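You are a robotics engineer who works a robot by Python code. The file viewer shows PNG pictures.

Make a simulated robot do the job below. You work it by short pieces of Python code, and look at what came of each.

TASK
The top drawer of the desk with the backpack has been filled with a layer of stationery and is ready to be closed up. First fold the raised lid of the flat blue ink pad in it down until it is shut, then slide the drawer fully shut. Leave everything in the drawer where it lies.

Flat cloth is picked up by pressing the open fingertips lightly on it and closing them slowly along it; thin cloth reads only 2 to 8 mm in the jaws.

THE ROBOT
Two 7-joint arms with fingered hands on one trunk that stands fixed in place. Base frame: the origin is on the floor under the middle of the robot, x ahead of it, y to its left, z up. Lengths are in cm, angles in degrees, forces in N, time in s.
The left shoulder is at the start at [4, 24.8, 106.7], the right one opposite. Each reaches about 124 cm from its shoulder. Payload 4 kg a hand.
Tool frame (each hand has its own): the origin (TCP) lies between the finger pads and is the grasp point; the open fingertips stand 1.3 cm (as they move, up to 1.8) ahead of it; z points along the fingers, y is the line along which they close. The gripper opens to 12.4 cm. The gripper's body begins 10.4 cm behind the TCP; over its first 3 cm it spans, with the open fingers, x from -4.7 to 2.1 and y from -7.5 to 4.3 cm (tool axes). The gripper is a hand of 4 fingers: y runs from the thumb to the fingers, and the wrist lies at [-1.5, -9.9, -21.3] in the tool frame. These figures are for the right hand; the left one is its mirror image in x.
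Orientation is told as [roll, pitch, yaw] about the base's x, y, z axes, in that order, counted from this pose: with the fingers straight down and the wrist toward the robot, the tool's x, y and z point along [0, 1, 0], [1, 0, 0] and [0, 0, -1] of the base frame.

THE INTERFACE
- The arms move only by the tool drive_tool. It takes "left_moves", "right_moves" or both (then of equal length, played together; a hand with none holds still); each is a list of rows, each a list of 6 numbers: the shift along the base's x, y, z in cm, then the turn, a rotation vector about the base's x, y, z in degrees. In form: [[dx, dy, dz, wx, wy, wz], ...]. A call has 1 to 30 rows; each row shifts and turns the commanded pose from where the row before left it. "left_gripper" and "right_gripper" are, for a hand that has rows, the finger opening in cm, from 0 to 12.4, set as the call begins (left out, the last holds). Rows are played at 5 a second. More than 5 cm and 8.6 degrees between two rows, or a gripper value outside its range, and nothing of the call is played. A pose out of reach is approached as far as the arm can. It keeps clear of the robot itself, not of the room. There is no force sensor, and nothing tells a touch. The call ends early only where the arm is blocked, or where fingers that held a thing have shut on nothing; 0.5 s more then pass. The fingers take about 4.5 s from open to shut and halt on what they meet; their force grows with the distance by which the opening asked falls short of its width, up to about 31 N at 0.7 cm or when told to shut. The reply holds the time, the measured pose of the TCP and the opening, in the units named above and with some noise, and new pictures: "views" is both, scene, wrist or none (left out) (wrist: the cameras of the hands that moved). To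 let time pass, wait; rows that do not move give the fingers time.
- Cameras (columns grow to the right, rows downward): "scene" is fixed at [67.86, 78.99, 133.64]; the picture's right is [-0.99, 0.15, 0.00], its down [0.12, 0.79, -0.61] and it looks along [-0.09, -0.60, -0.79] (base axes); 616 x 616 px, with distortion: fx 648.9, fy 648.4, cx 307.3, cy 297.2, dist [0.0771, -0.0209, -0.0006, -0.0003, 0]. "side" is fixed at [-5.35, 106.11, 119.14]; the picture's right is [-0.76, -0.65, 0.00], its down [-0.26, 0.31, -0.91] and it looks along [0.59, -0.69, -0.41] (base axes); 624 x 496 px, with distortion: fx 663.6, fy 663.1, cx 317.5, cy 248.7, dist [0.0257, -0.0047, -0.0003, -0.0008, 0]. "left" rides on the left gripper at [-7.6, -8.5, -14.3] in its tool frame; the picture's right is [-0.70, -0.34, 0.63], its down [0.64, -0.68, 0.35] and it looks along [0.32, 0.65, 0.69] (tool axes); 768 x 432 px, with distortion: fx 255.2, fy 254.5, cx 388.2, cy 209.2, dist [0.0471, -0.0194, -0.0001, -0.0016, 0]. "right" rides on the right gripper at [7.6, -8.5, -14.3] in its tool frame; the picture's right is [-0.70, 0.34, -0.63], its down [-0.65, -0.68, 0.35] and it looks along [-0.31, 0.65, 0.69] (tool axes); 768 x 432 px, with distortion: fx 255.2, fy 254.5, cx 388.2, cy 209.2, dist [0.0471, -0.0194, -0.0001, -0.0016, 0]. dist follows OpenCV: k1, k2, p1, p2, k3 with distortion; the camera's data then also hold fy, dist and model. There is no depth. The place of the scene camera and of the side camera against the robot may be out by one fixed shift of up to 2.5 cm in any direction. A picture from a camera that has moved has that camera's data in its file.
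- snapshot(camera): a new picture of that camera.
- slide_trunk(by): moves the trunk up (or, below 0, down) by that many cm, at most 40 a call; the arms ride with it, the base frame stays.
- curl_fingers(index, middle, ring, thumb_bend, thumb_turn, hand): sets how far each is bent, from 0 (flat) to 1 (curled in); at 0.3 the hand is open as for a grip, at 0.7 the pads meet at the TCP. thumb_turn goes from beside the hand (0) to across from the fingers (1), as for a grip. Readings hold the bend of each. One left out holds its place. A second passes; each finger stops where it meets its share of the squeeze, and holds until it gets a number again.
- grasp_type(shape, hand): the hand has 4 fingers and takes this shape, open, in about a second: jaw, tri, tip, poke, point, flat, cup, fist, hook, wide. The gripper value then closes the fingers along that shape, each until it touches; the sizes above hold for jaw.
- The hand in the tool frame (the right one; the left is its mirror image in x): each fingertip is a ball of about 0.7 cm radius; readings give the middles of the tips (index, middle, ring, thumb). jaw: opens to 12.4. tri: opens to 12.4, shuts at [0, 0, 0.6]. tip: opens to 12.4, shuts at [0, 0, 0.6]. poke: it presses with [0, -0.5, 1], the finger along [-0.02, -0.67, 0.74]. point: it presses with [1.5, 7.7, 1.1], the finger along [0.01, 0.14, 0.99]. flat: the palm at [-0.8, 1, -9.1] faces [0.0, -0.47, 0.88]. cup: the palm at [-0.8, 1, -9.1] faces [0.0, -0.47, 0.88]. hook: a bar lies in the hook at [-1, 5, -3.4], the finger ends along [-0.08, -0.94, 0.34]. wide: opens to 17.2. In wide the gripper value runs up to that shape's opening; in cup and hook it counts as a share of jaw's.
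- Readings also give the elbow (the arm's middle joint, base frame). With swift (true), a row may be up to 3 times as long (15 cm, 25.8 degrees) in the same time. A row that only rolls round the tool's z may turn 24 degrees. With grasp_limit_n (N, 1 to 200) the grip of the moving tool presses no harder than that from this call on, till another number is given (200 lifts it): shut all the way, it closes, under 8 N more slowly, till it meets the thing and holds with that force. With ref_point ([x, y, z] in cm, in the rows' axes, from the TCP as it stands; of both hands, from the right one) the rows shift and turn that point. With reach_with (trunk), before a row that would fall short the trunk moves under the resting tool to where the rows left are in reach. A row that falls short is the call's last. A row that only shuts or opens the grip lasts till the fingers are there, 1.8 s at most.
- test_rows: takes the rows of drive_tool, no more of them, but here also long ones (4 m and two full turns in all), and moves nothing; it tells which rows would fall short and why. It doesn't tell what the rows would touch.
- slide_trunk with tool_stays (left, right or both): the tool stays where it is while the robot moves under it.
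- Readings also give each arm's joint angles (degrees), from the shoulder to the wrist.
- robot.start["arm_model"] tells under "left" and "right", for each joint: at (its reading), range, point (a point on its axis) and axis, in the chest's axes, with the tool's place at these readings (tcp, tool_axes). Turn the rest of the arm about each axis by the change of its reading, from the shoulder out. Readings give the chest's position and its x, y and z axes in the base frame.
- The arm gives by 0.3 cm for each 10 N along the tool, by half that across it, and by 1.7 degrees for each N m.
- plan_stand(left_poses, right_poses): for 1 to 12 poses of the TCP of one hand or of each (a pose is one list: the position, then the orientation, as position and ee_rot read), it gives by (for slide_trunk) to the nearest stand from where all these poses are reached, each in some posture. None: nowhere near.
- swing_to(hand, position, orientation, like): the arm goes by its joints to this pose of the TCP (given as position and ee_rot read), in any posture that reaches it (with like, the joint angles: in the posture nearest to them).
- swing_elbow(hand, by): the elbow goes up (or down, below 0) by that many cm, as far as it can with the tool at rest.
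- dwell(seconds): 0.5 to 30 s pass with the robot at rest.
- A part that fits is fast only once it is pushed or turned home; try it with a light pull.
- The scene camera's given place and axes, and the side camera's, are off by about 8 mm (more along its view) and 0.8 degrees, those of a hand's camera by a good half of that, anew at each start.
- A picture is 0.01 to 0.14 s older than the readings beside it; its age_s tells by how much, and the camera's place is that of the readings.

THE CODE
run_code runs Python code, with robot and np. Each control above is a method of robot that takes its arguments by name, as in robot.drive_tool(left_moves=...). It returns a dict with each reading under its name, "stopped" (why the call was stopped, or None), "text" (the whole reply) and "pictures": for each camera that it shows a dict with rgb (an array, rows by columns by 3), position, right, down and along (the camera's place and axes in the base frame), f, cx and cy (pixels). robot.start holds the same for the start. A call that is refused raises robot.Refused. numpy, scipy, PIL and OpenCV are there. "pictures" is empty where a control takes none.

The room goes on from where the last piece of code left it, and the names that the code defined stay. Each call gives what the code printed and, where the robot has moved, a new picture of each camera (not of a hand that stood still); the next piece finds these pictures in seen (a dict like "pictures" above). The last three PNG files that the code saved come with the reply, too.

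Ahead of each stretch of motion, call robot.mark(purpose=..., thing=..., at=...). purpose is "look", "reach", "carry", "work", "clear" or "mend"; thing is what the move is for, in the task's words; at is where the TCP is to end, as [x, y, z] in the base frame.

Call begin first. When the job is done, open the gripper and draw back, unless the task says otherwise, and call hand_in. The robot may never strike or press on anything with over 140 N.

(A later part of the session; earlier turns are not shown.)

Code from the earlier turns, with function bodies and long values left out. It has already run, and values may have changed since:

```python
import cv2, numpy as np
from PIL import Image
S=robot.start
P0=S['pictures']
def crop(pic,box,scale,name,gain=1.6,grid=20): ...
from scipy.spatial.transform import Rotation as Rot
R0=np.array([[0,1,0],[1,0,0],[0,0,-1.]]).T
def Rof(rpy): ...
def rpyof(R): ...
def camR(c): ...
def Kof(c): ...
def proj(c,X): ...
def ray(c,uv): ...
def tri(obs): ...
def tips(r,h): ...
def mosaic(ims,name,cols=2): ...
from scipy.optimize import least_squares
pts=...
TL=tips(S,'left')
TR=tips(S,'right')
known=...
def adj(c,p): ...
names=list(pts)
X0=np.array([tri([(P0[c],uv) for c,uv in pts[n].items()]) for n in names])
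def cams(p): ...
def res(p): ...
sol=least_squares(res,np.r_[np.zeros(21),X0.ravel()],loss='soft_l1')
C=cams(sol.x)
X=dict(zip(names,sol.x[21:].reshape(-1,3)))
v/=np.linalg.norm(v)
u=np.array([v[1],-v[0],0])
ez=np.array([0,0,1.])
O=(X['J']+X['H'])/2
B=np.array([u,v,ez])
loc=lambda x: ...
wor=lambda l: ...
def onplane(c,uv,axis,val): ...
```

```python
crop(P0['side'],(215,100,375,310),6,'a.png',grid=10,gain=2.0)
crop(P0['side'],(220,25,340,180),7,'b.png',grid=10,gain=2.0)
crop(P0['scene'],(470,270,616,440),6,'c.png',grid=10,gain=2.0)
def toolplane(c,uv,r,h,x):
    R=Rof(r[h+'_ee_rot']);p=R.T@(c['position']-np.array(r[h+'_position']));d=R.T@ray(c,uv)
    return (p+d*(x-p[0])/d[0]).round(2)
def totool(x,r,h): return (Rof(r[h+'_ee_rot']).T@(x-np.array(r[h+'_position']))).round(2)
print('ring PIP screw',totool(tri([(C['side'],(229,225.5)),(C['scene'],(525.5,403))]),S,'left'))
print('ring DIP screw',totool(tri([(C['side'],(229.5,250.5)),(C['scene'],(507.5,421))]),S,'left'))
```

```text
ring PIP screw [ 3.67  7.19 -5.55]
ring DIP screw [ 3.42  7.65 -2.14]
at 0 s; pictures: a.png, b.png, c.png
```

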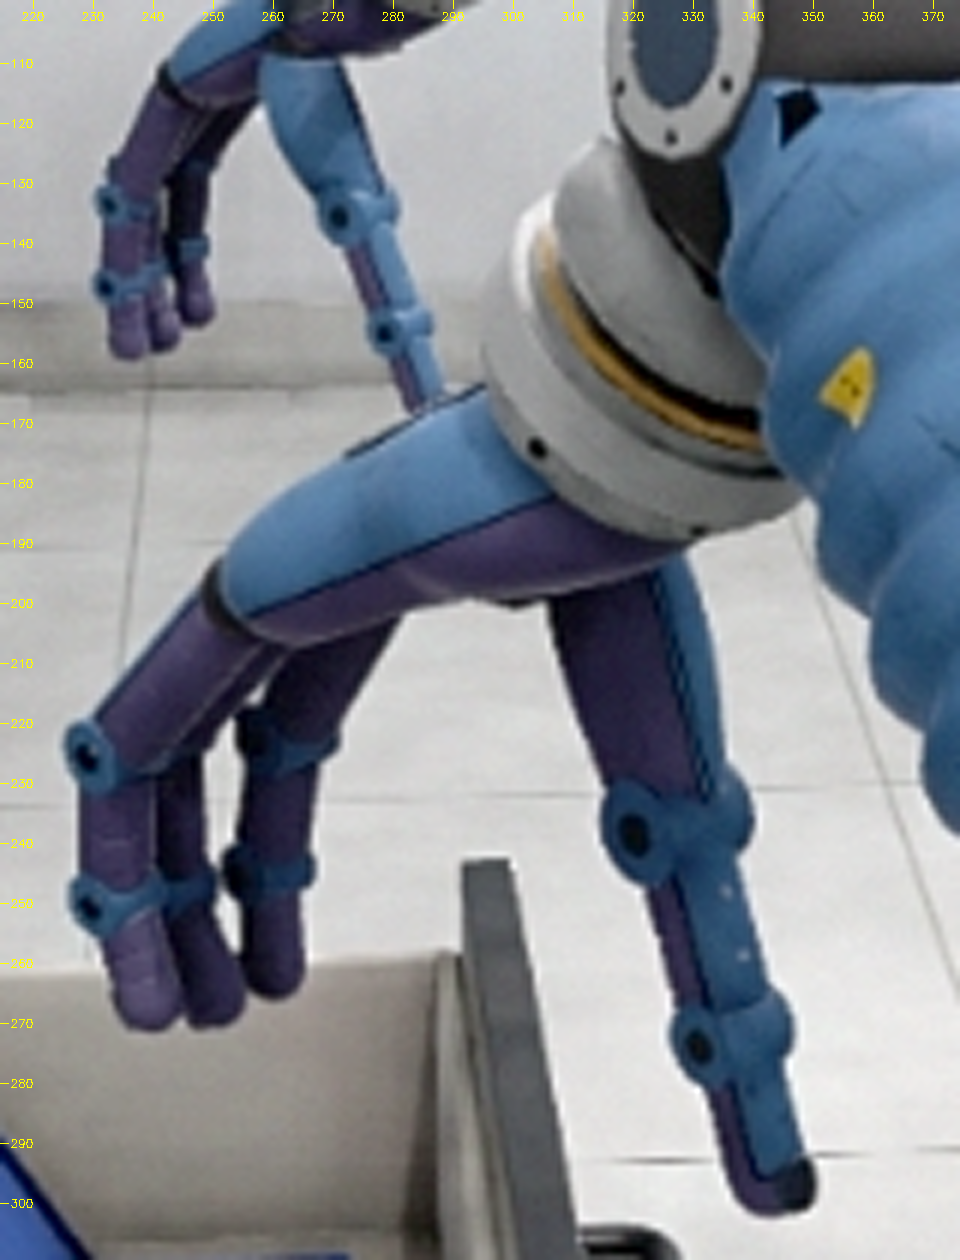

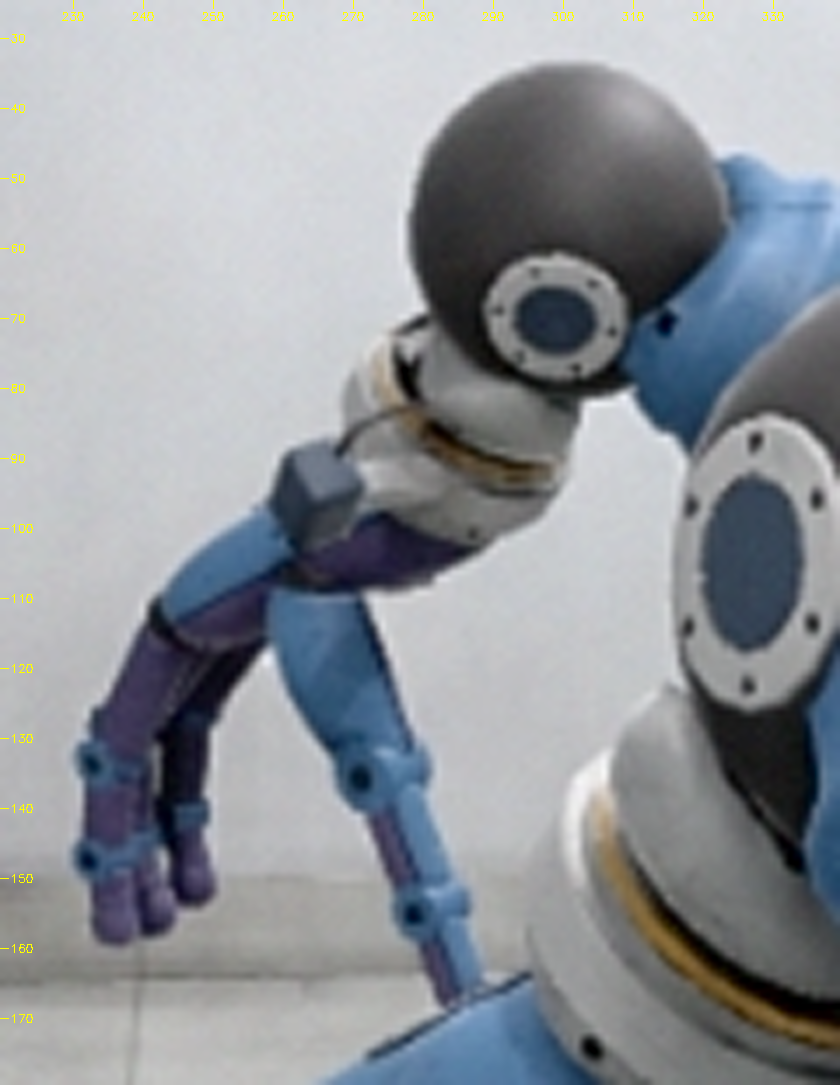

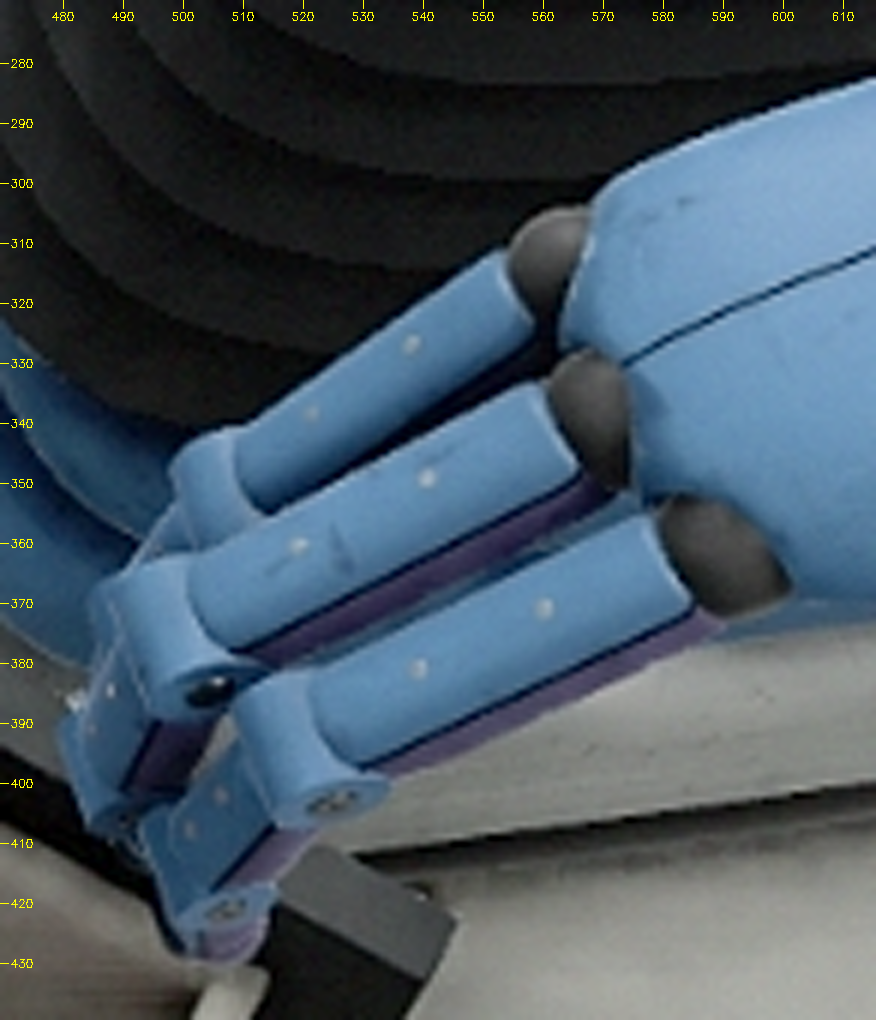

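```python
print('ring MCP',totool(tri([(C['side'],(255,199)),(C['scene'],(590,362))]),S,'left'))
print('middle PIP',toolplane(C['scene'],(504.3,384.5),S,'left',1.85),'DIP',toolplane(C['scene'],(490.5,406),S,'left',1.7))
for p in [(260,206.5),(280,202),(300,200),(315,197),(330,189),(347,181)]:
    print('palm underside',p,toolplane(C['side'],p,S,'left',3),toolplane(C['side'],p,S,'left',1))
YAW=np.degrees(np.arctan2(u[1],u[0]))
TIP=np.array([0,6.9,0.5])
def Rp(pitch,yaw=YAW,roll=0): return Rof([roll,pitch,yaw])
def pose(tl,pitch,yaw=YAW,roll=0):
    R=Rp(pitch,yaw,roll); return wor(tl)-R@TIP,R
print(B@Rp(20))
def rows_from(poses,cur):
    rows=[];p,R=cur
    for q,Q in poses:
        rows.append([float(a) for a in np.r_[q-p,Rot.from_matrix(Q@R.T).as_rotvec(degrees=True)]]);p,R=q,Q
    return rows
cur=(np.array(S['right_position']),Rof(S['right_ee_rot']))
V=-7.5
keys=[pose([14,V,79],-10),pose([18.2,V,68.5],-10),pose([18,V,66],-10),pose([13.8,V,67.3],0),pose([9,V,66.3],12),pose([7.2,V,62.6],20),pose([8,V,76],0),pose([-5,-3,75],-40),pose([-2,0,68.5],-60),pose([22,0,68.5],-60)]
print(robot.test_rows(right_moves=rows_from(keys,cur))['text'])
print(loc(TR).round(1))
```

```text
ring MCP [ 3.06  3.35 -9.53]
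middle PIP [ 1.85  8.12 -5.32] DIP [ 1.7   8.32 -1.53]
palm underside (260, 206.5) [ 3.    2.6  -8.85] [ 1.    4.67 -7.77]
palm underside (280, 202) [  3.    -0.48 -10.12] [ 1.    1.46 -9.1 ]
palm underside (300, 200) [  3.    -3.36 -11.04] [  1.    -1.55 -10.05]
palm underside (315, 197) [  3.    -5.42 -11.85] [  1.    -3.69 -10.9 ]
palm underside (330, 189) [  3.    -7.38 -13.15] [  1.    -5.73 -12.26]
palm underside (347, 181) [  3.    -9.49 -14.44] [  1.    -7.92 -13.6 ]
[[-1.31913265e-16  9.39692621e-01 -3.42020143e-01]
 [ 1.00000000e+00  2.44785327e-17 -4.81978237e-17]
 [-1.38777878e-17 -3.42020143e-01 -9.39692621e-01]]
every row is in reach
right fingertips at the last pose, as now bent (base frame): [[67.2, 54.8, 68.6], [68.5, 53.6, 68.6], [69.4, 52.2, 69.0], [62.8, 49.0, 56.9]]
[[ 11.3 -49.6  78.3]
 [ 10.1 -50.9  78.2]
 [  8.9 -52.   78.7]
 [  1.2 -40.3  78.7]]
at 0 s; pictures: scene, side
```

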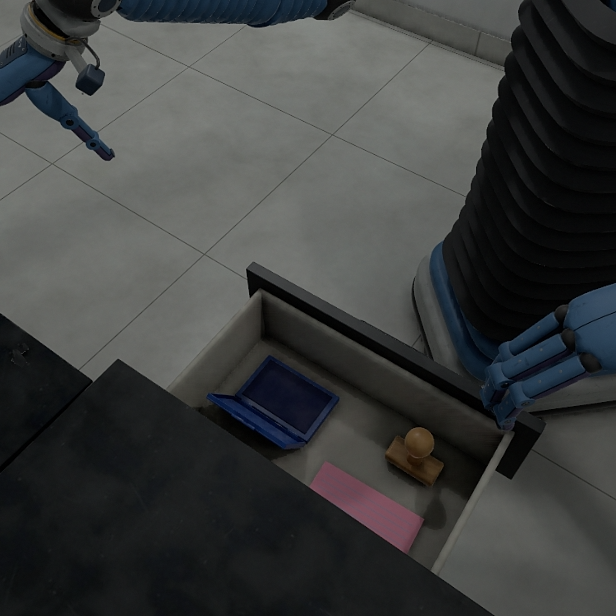

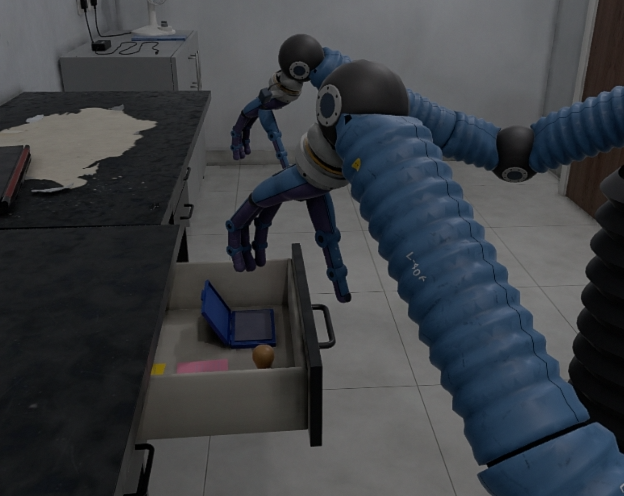

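```python
pre=pose([17.2,V,71.5],-10)
robot.mark(purpose='reach',thing='raised lid of the blue ink pad',at=[round(float(a),1) for a in pose([18,V,66],-10)[0]])
r=robot.curl_fingers(thumb_bend=0.1,thumb_turn=0.0,hand='right')
print(r['text'])
```

```text
time_s: 2.1
left_position: [40.75, 54.06, 83.8]
left_ee_rot: [-0.1, 0.1, 0.0]
left_opening: 12.37
left_shape: jaw
left_bend: [0.3, 0.3, 0.3, 0.3, 0.98]
left_fingertips: [[-0.74, 6.87, 0.52], [0.89, 6.93, 0.53], [2.54, 7.01, 0.01], [0.01, -6.92, 0.12]]
left_joint angles: [-15.9, 49.9, 48.0, 141.3, 63.8, -92.5, 17.3]
left_elbow: [-6.56, 66.58, 77.04]
right_position: [89.41, 11.39, 78.81]
right_ee_rot: [0.0, 0.1, 0.0]
right_opening: 14.55
right_shape: fingers
right_bend: [0.3, 0.3, 0.3, 0.35, 0.34]
right_fingertips: [[0.81, 6.89, 0.43], [-0.9, 6.94, 0.51], [-2.63, 6.94, -0.03], [10.42, -4.99, -4.35]]
right_joint angles: [65.5, -0.1, -43.8, 77.0, 13.7, -91.6, 42.5]
right_elbow: [48.91, -22.38, 80.82]
trunk travel left (down, up): [-23.0, 24.7]
chest position: [0.59, 0.47, 107.25]
chest axes: [[0.9886, -0.0006, -0.1507], [0.0, 1.0, -0.004], [0.1507, 0.004, 0.9886]]
at 2 s; pictures: scene, right, side
```

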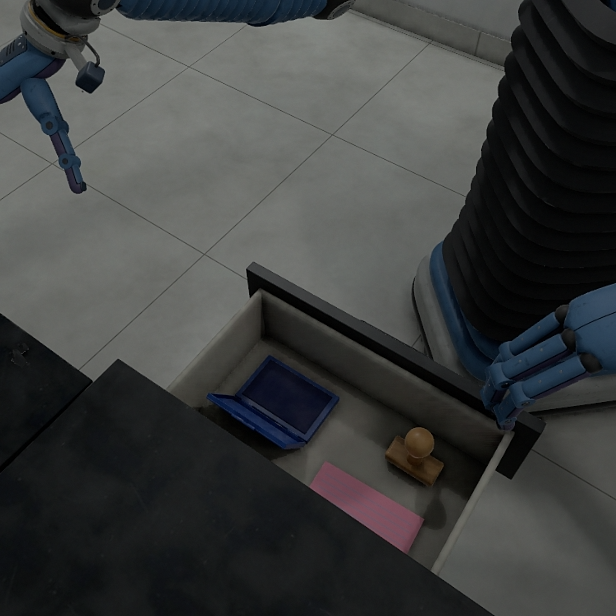

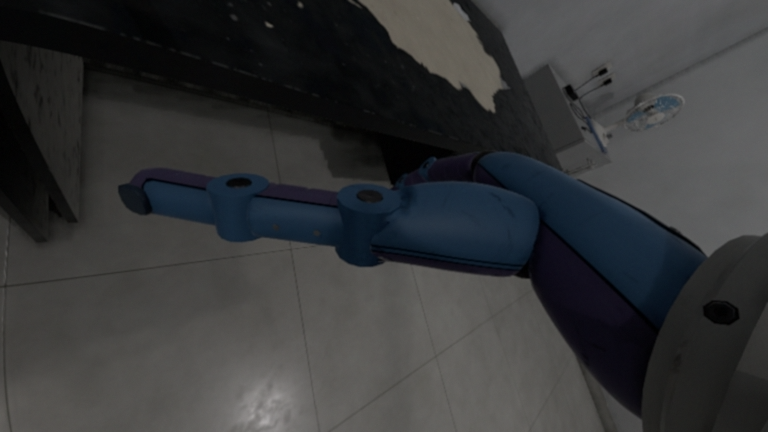

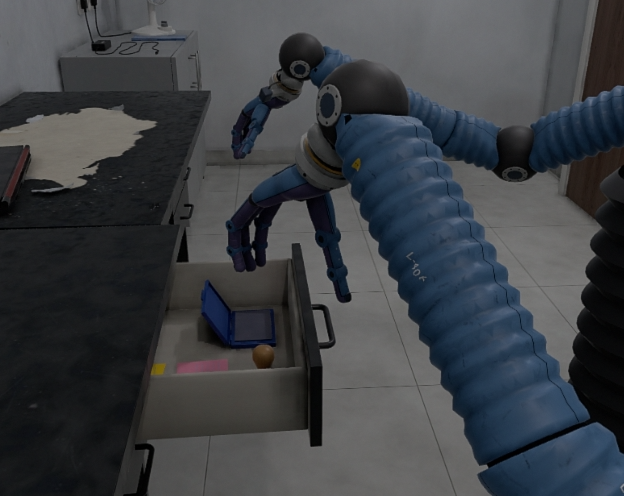

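```python
import time
time.sleep(0.8)
r=robot.snapshot(camera='right')
print(r['text'])
Image.fromarray(r['pictures']['right']['rgb']).save('a.png')
```

```text
taken
at 2 s; pictures: a.png
```

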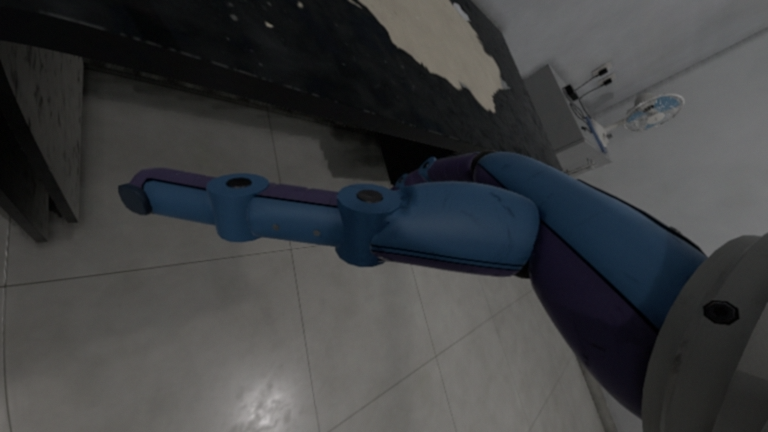

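```python
from scipy.spatial.transform import Slerp
def ease(t): return t*t*(3-2*t)
def bez(P,t):
    P=[np.array(p,float) for p in P]
    while len(P)>1: P=[a*(1-t)+b*t for a,b in zip(P[:-1],P[1:])]
    return P[0]
def state(r): return np.array(r['right_position']),Rof(r['right_ee_rot'])
def report(r):
    print('stopped',r['stopped'],'t',r['time_s'],r['right_position'],r['right_ee_rot'],r['right_bend'],r['right_joint angles'],r['right_elbow'])
    print('tips local',loc(tips(r,'right')).round(2).tolist());print('left',r['left_position'],r['left_ee_rot'],'chest',r['chest position'])
V=-7.1
cur=(np.array([89.41,11.39,78.81]),Rof([0,0.1,0]))
t0=loc(cur[0]+cur[1]@TIP)
N=18;poses=[]
for k in range(1,N+1):
    s=ease(k/N);a=ease(min(1,k/(N-3)))
    poses.append(pose(bez([t0,[13,-30,79],[17.2,V,79],[17.7,V,70.3]],s),0.1-5.1*a,YAW*a,8*a))
rows=rows_from(poses,cur)
print(np.linalg.norm(np.array(rows)[:,:3],axis=1).round(1),np.linalg.norm(np.array(rows)[:,3:],axis=1).round(1))
t=robot.test_rows(right_moves=rows)['text'];print(t)
if t.startswith('every row'):
    robot.mark(purpose='reach',thing='raised lid of the blue ink pad',at=[round(float(a),1) for a in poses[-1][0]])
    r=robot.drive_tool(right_moves=rows);cmd=poses[-1];report(r);print(cmd[0],rpyof(cmd[1]))
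```

```text
[0.5 1.4 2.2 2.9 3.5 3.9 4.1 4.1 3.9 3.5 3.  2.5 2.  1.6 1.3 1.  0.6 0.2] [0.6 1.7 2.6 3.4 4.  4.4 4.7 4.7 4.7 4.4 4.  3.4 2.7 1.7 0.6 0.  0.  0. ]
every row is in reach
right fingertips at the last pose, as now bent (base frame): [[69.4, 47.0, 70.4], [70.6, 45.9, 70.2], [71.9, 44.7, 70.5], [54.4, 44.2, 75.4]]
stopped None t 6.0 [65.16, 41.42, 70.17] [7.8, -5.0, 46.1] [0.3, 0.3, 0.3, 0.37, 0.0] [79.4, -3.4, -86.4, 83.4, 45.8, -56.3, 49.3] [52.84, -17.91, 90.18]
tips local [[17.66, -6.29, 70.46], [17.73, -7.97, 70.15], [17.7, -9.76, 70.45], [7.22, 4.18, 81.04]]
left [40.81, 54.02, 83.77] [-0.1, 0.1, 0.0] chest [0.51, 0.68, 107.07]
[65.20028566 41.40353516 70.19187527] [ 8.         -5.         46.26029471]
at 6 s; pictures: scene, right, side
```

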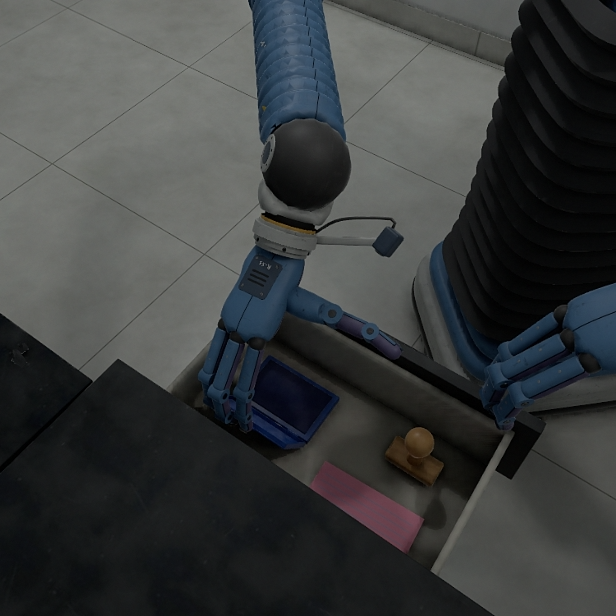

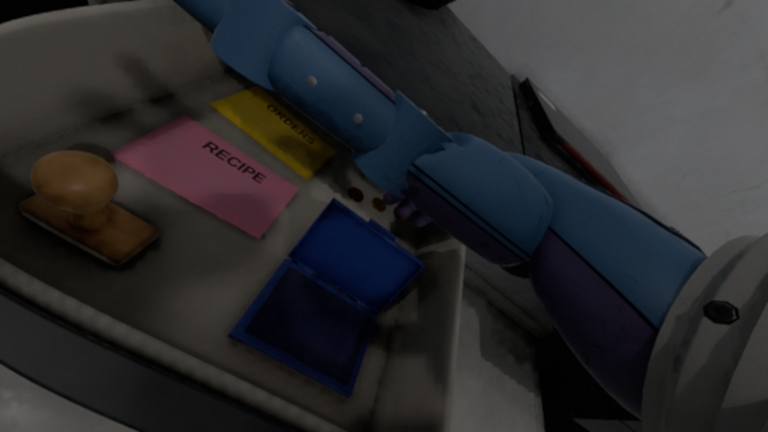

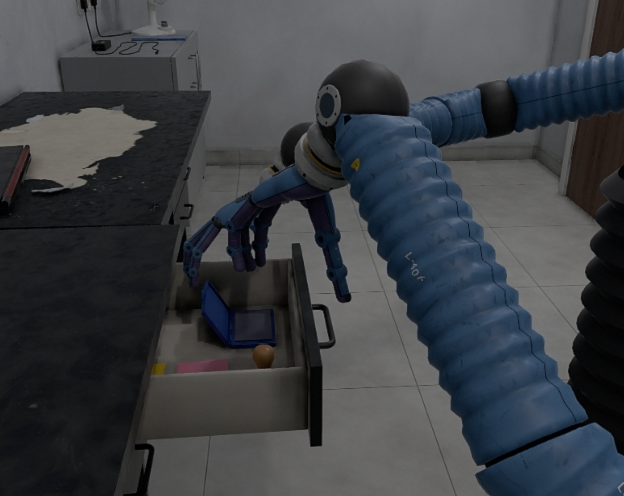

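```python
def look(r,names=('a.png','b.png','c.png')):
    global pics
    pics={c:robot.snapshot(camera=c)['pictures'][c] for c in ['scene','side','left','right']}
    T=tips(r,'right')
    out=[]
    for c,box,sc in [('side',(160,235,310,365),7),('left',(390,50,540,180),7),('scene',(190,320,360,465),6)]:
        cam=C[c] if c!='left' else adj(pics['left'],sol.x[12:18])
        im=crop(pics[c],box,sc,None,gain=2.2,grid=10)
        for P,col in [(T,(0,255,0)),([X[n] for n in 'ABCD'],(255,0,0))]:
            for p in proj(cam,P):
                cv2.circle(im,(int((p[0]-box[0]+.5)*sc),int((p[1]-box[1]+.5)*sc)),3,col,-1)
        out.append(im)
    for im,n in zip(out,names): Image.fromarray(im).save(n)
look(r)
P1=dict(pics);r1=r
print(r['right_fingertips'])
```

```text
[[0.81, 6.89, 0.43], [-0.9, 6.94, 0.51], [-2.63, 6.94, -0.03], [12.71, -2.62, -9.5]]
at 6 s; pictures: a.png, b.png, c.png
```

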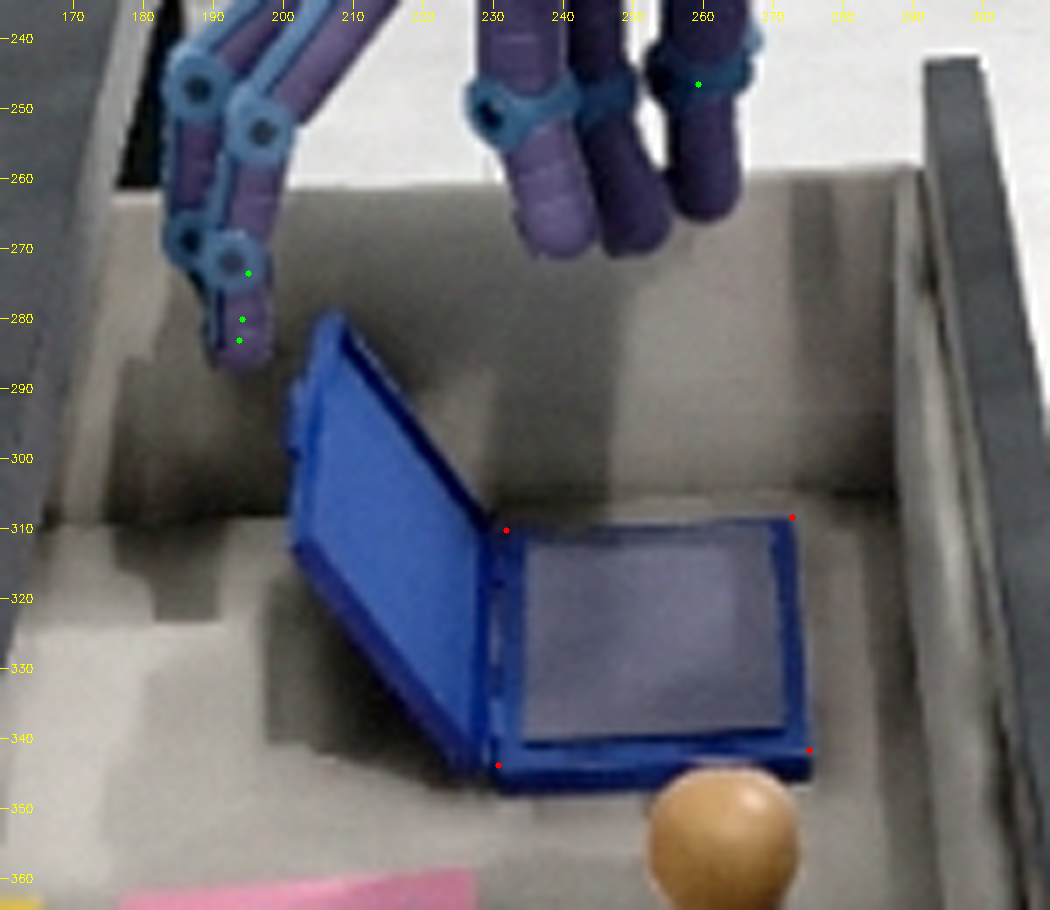

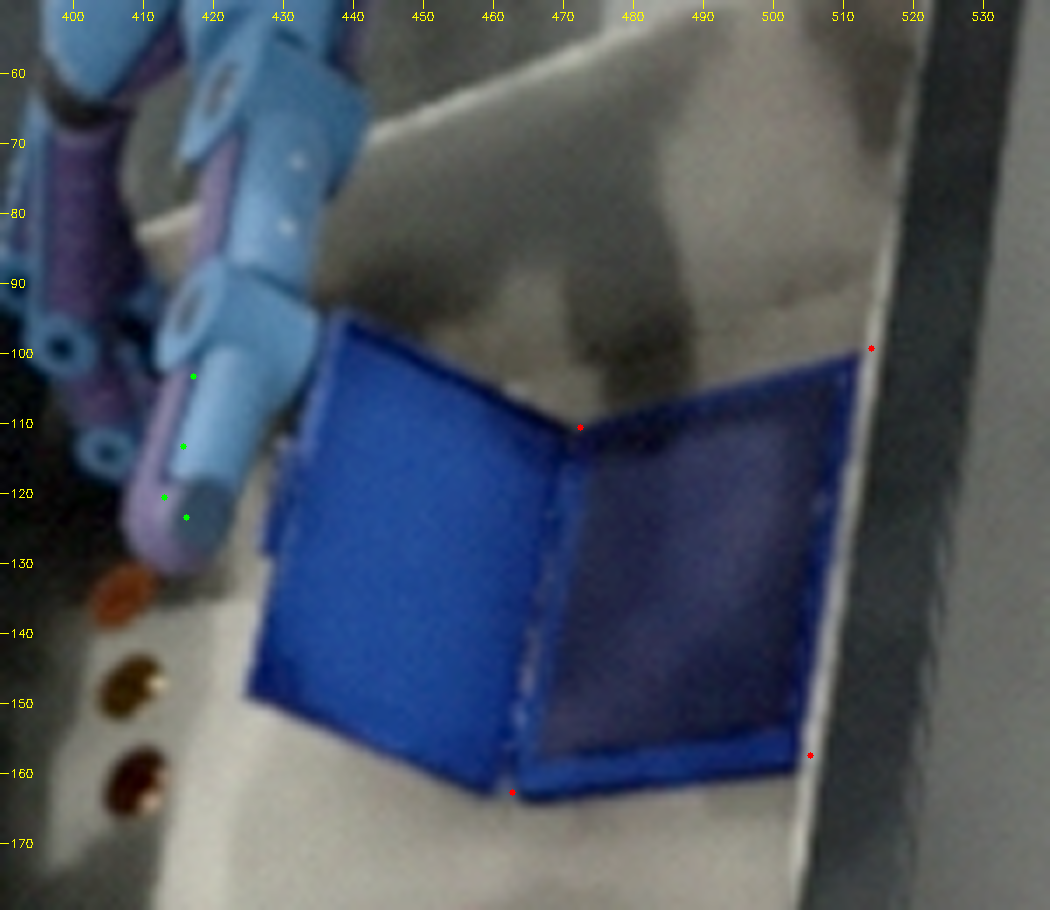

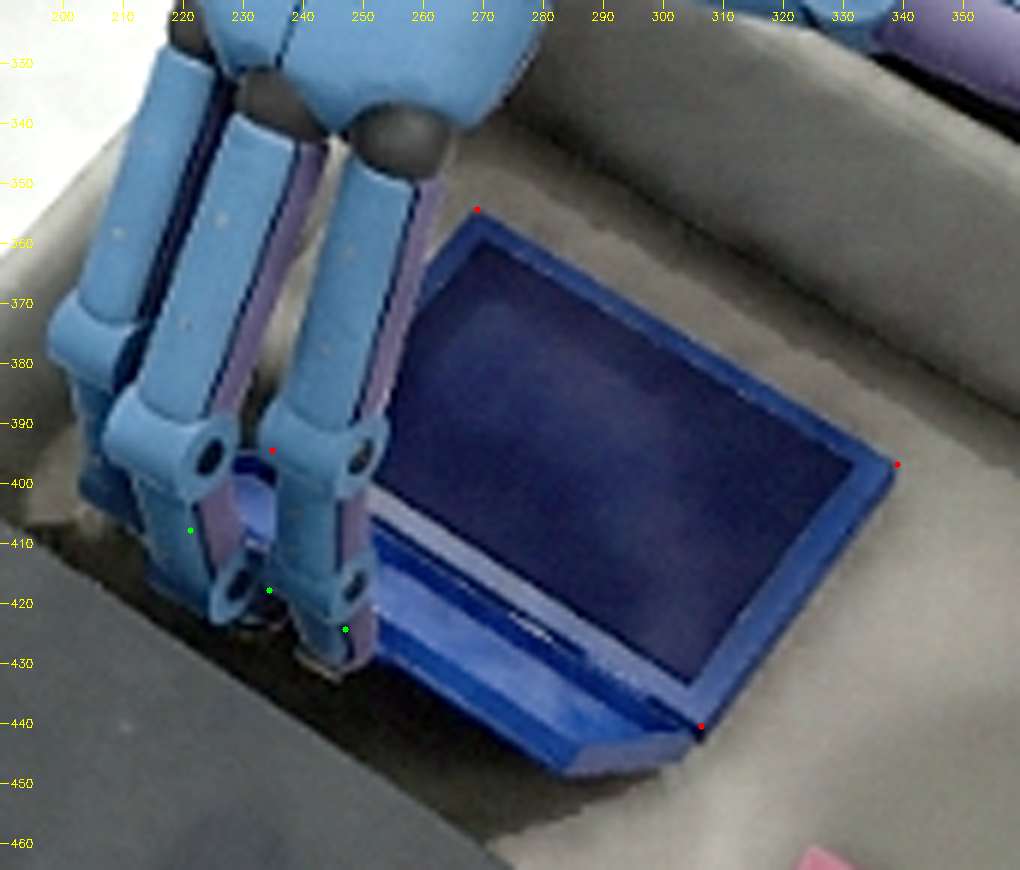

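```python
HG=np.array([12.35,61.35])
def arc(th,s=5.8,n=1.32):
    t=np.radians(th);p=HG+s*np.array([-np.cos(t),np.sin(t)])+n*np.array([np.sin(t),np.cos(t)]);return [p[0],V,p[1]]
def go(poses,purpose,thing):
    global cmd,r
    rows=rows_from(poses,cmd)
    t=robot.test_rows(right_moves=rows)['text']
    if not t.startswith('every row'): print(t);raise SystemError('not in reach')
    robot.mark(purpose=purpose,thing=thing,at=[round(float(a),1) for a in poses[-1][0]])
    r=robot.drive_tool(right_moves=rows);cmd=poses[-1];report(r)
    if r['stopped']: print(r['text']);raise SystemError('stopped')
go([pose([a,V,b],-5,YAW,8) for a,b in [(17.95,69.5),(18.1,68.2),(18.1,66.9),(17.95,66.0),(17.6,65.6)]],'reach','raised lid of the blue ink pad')
go([pose([a,V,b],p,YAW,8) for a,b,p in [(17.2,65.7,-5),(16.6,66.05,-4.5),(15.85,66.45,-3.7),(15.05,66.8,-2.7),(14.2,67.05,-1.5),(13.3,67.2,-0.2),(12.4,67.3,1.2),(11.5,67.25,2.6)]],'work','raised lid of the blue ink pad')
look(r)
```

```text
stopped None t 7.5 [65.16, 41.46, 65.53] [7.8, -5.1, 46.1] [0.3, 0.3, 0.3, 0.37, 0.0] [76.5, -3.6, -88.2, 81.3, 43.3, -53.4, 49.2] [51.87, -18.11, 87.75]
tips local [[17.69, -6.26, 65.83], [17.76, -7.94, 65.52], [17.73, -9.73, 65.82], [7.23, 4.21, 76.39]]
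left [40.79, 54.04, 83.76] [-0.1, 0.1, 0.1] chest [0.44, 0.47, 107.22]
stopped None t 9.6 [60.97, 37.02, 68.17] [8.1, 2.5, 46.3] [0.3, 0.3, 0.3, 0.37, 0.0] [78.3, -0.4, -87.2, 89.0, 50.2, -62.4, 49.4] [52.83, -20.83, 89.13]
tips local [[11.56, -6.28, 67.56], [11.6, -7.96, 67.24], [11.61, -9.75, 67.53], [2.55, 4.1, 79.47]]
left [40.8, 54.04, 83.78] [-0.1, 0.1, 0.0] chest [0.44, 0.45, 107.22]
at 10 s; pictures: scene, right, side, a.png, b.png, c.png
```

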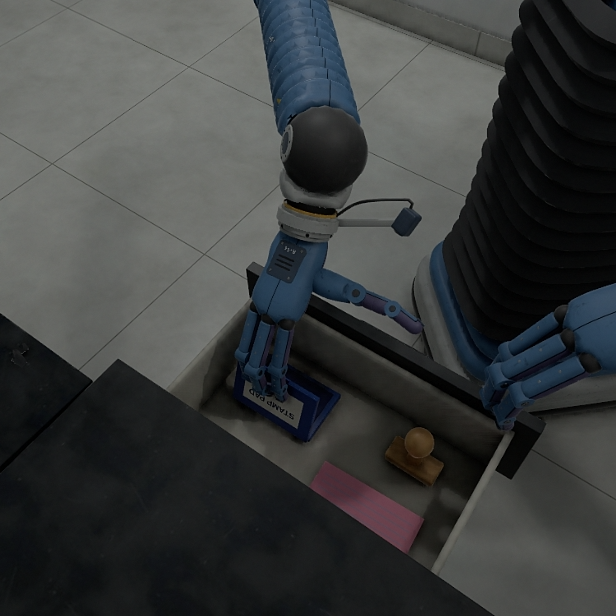

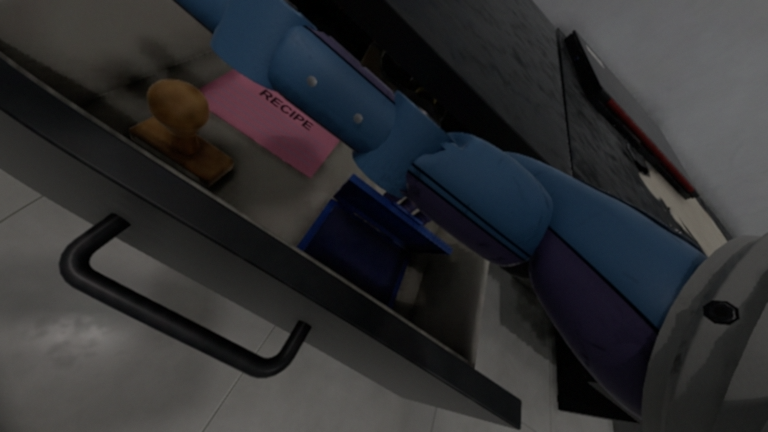

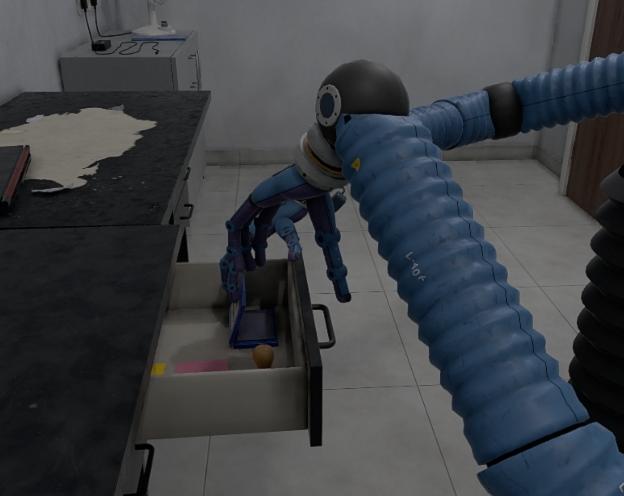

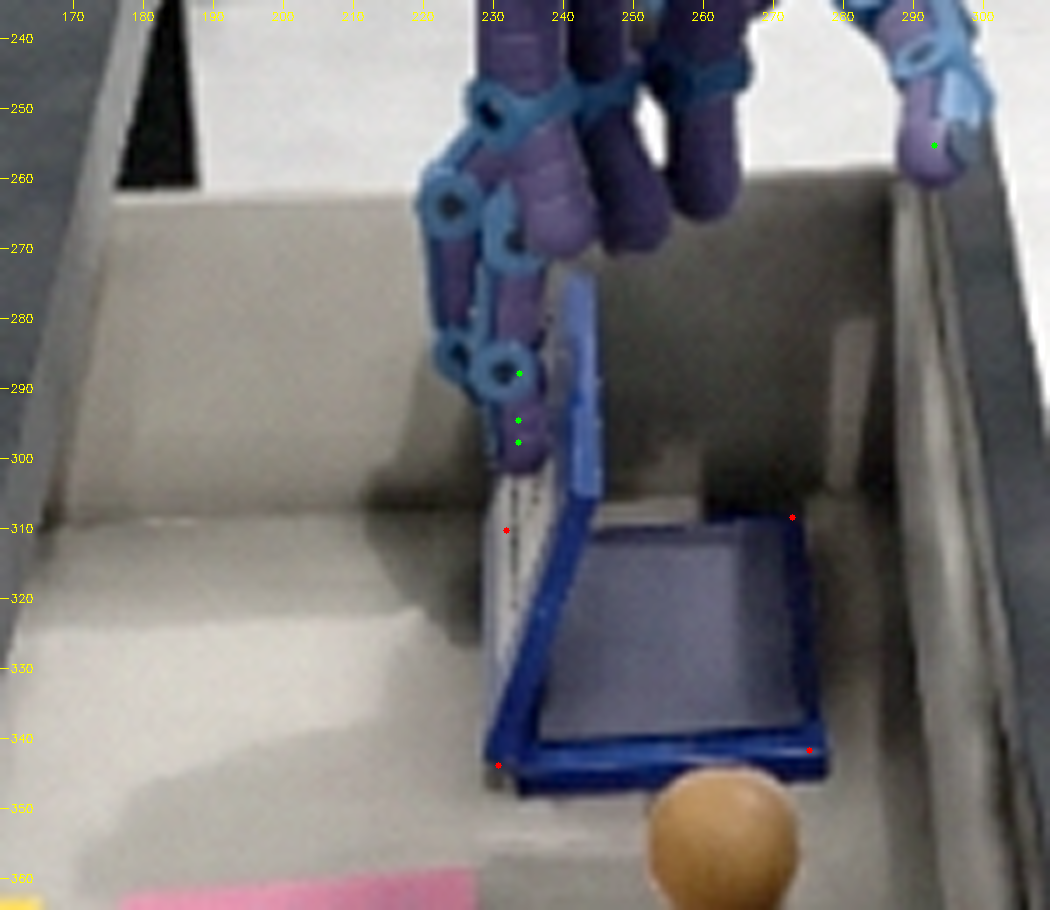

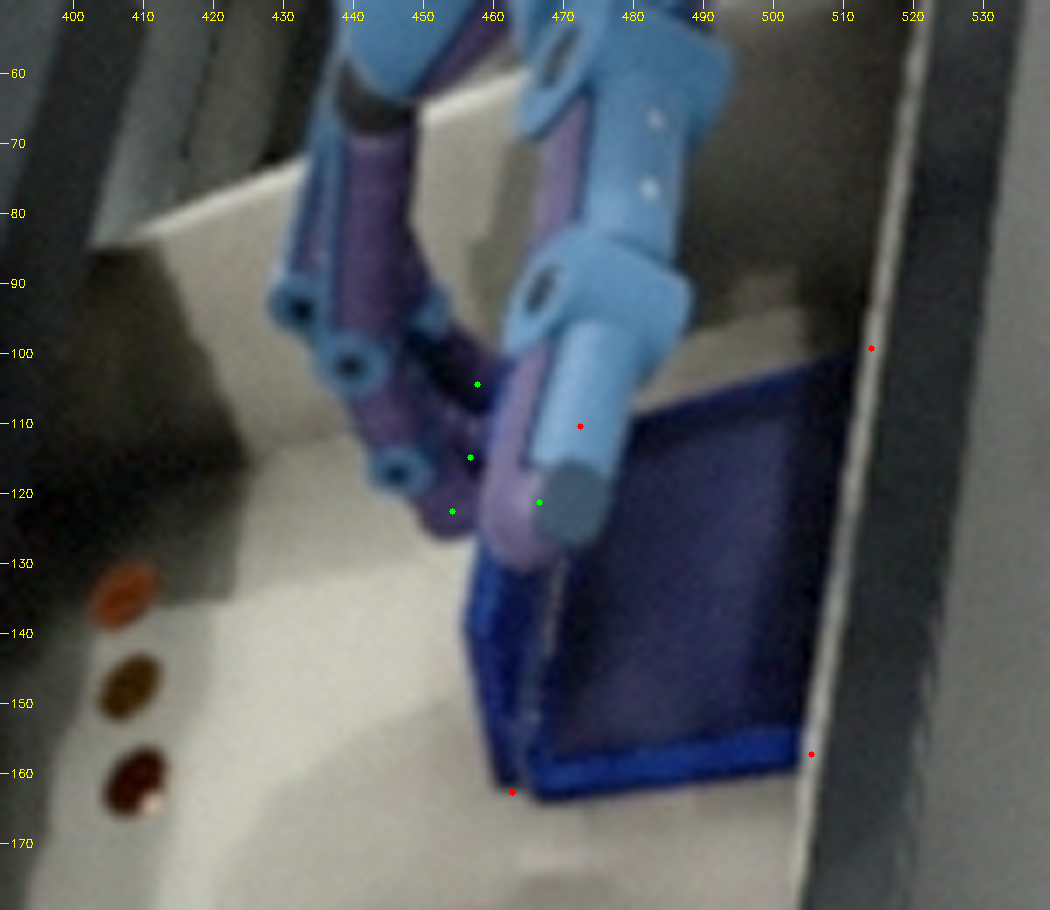

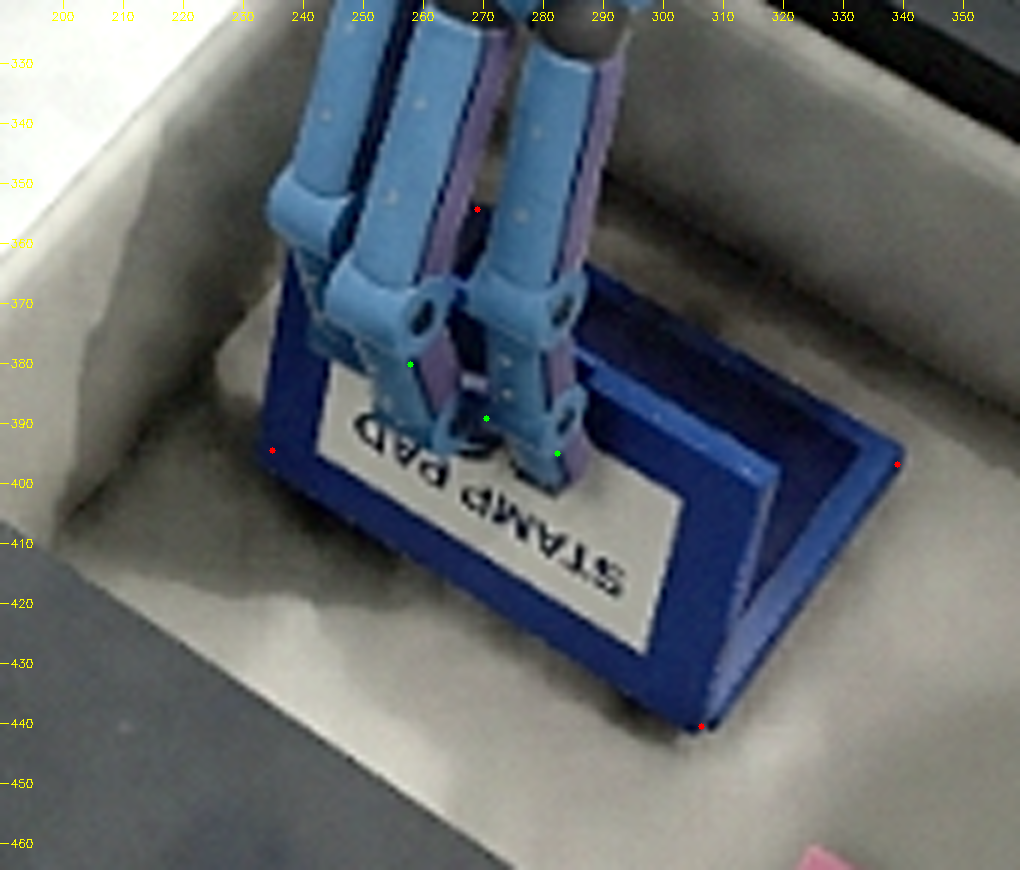

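```python
HG=np.array([12.08,61.35])
ths=[68,61,53,45,37,29,21,14,8,3.5,0.5,-1.5]
poses=[pose(arc(t,5.75),2.6+(72-t)/73.5*8.4,YAW,8) for t in ths]
print([np.round(arc(t,5.75),2).tolist() for t in ths])
go(poses,'work','raised lid of the blue ink pad')
look(r)
```

```text
[[11.15, -7.1, 67.18], [10.45, -7.1, 67.02], [9.67, -7.1, 66.74], [8.95, -7.1, 66.35], [8.28, -7.1, 65.86], [7.69, -7.1, 65.29], [7.18, -7.1, 64.64], [6.82, -7.1, 64.02], [6.57, -7.1, 63.46], [6.42, -7.1, 63.02], [6.34, -7.1, 62.72], [6.3, -7.1, 62.52]]
stopped None t 12.3 [57.52, 33.42, 64.67] [8.0, 10.4, 46.3] [0.3, 0.3, 0.3, 0.37, 0.0] [77.4, 1.2, -89.1, 91.1, 54.6, -66.9, 49.5] [52.66, -22.42, 88.03]
tips local [[6.42, -6.27, 63.12], [6.41, -8.01, 62.91], [6.47, -9.74, 63.09], [-0.86, 4.12, 76.14]]
left [40.77, 54.02, 83.82] [-0.1, 0.1, 0.0] chest [0.33, 0.36, 107.03]
at 12 s; pictures: scene, right, side, a.png, b.png, c.png
```

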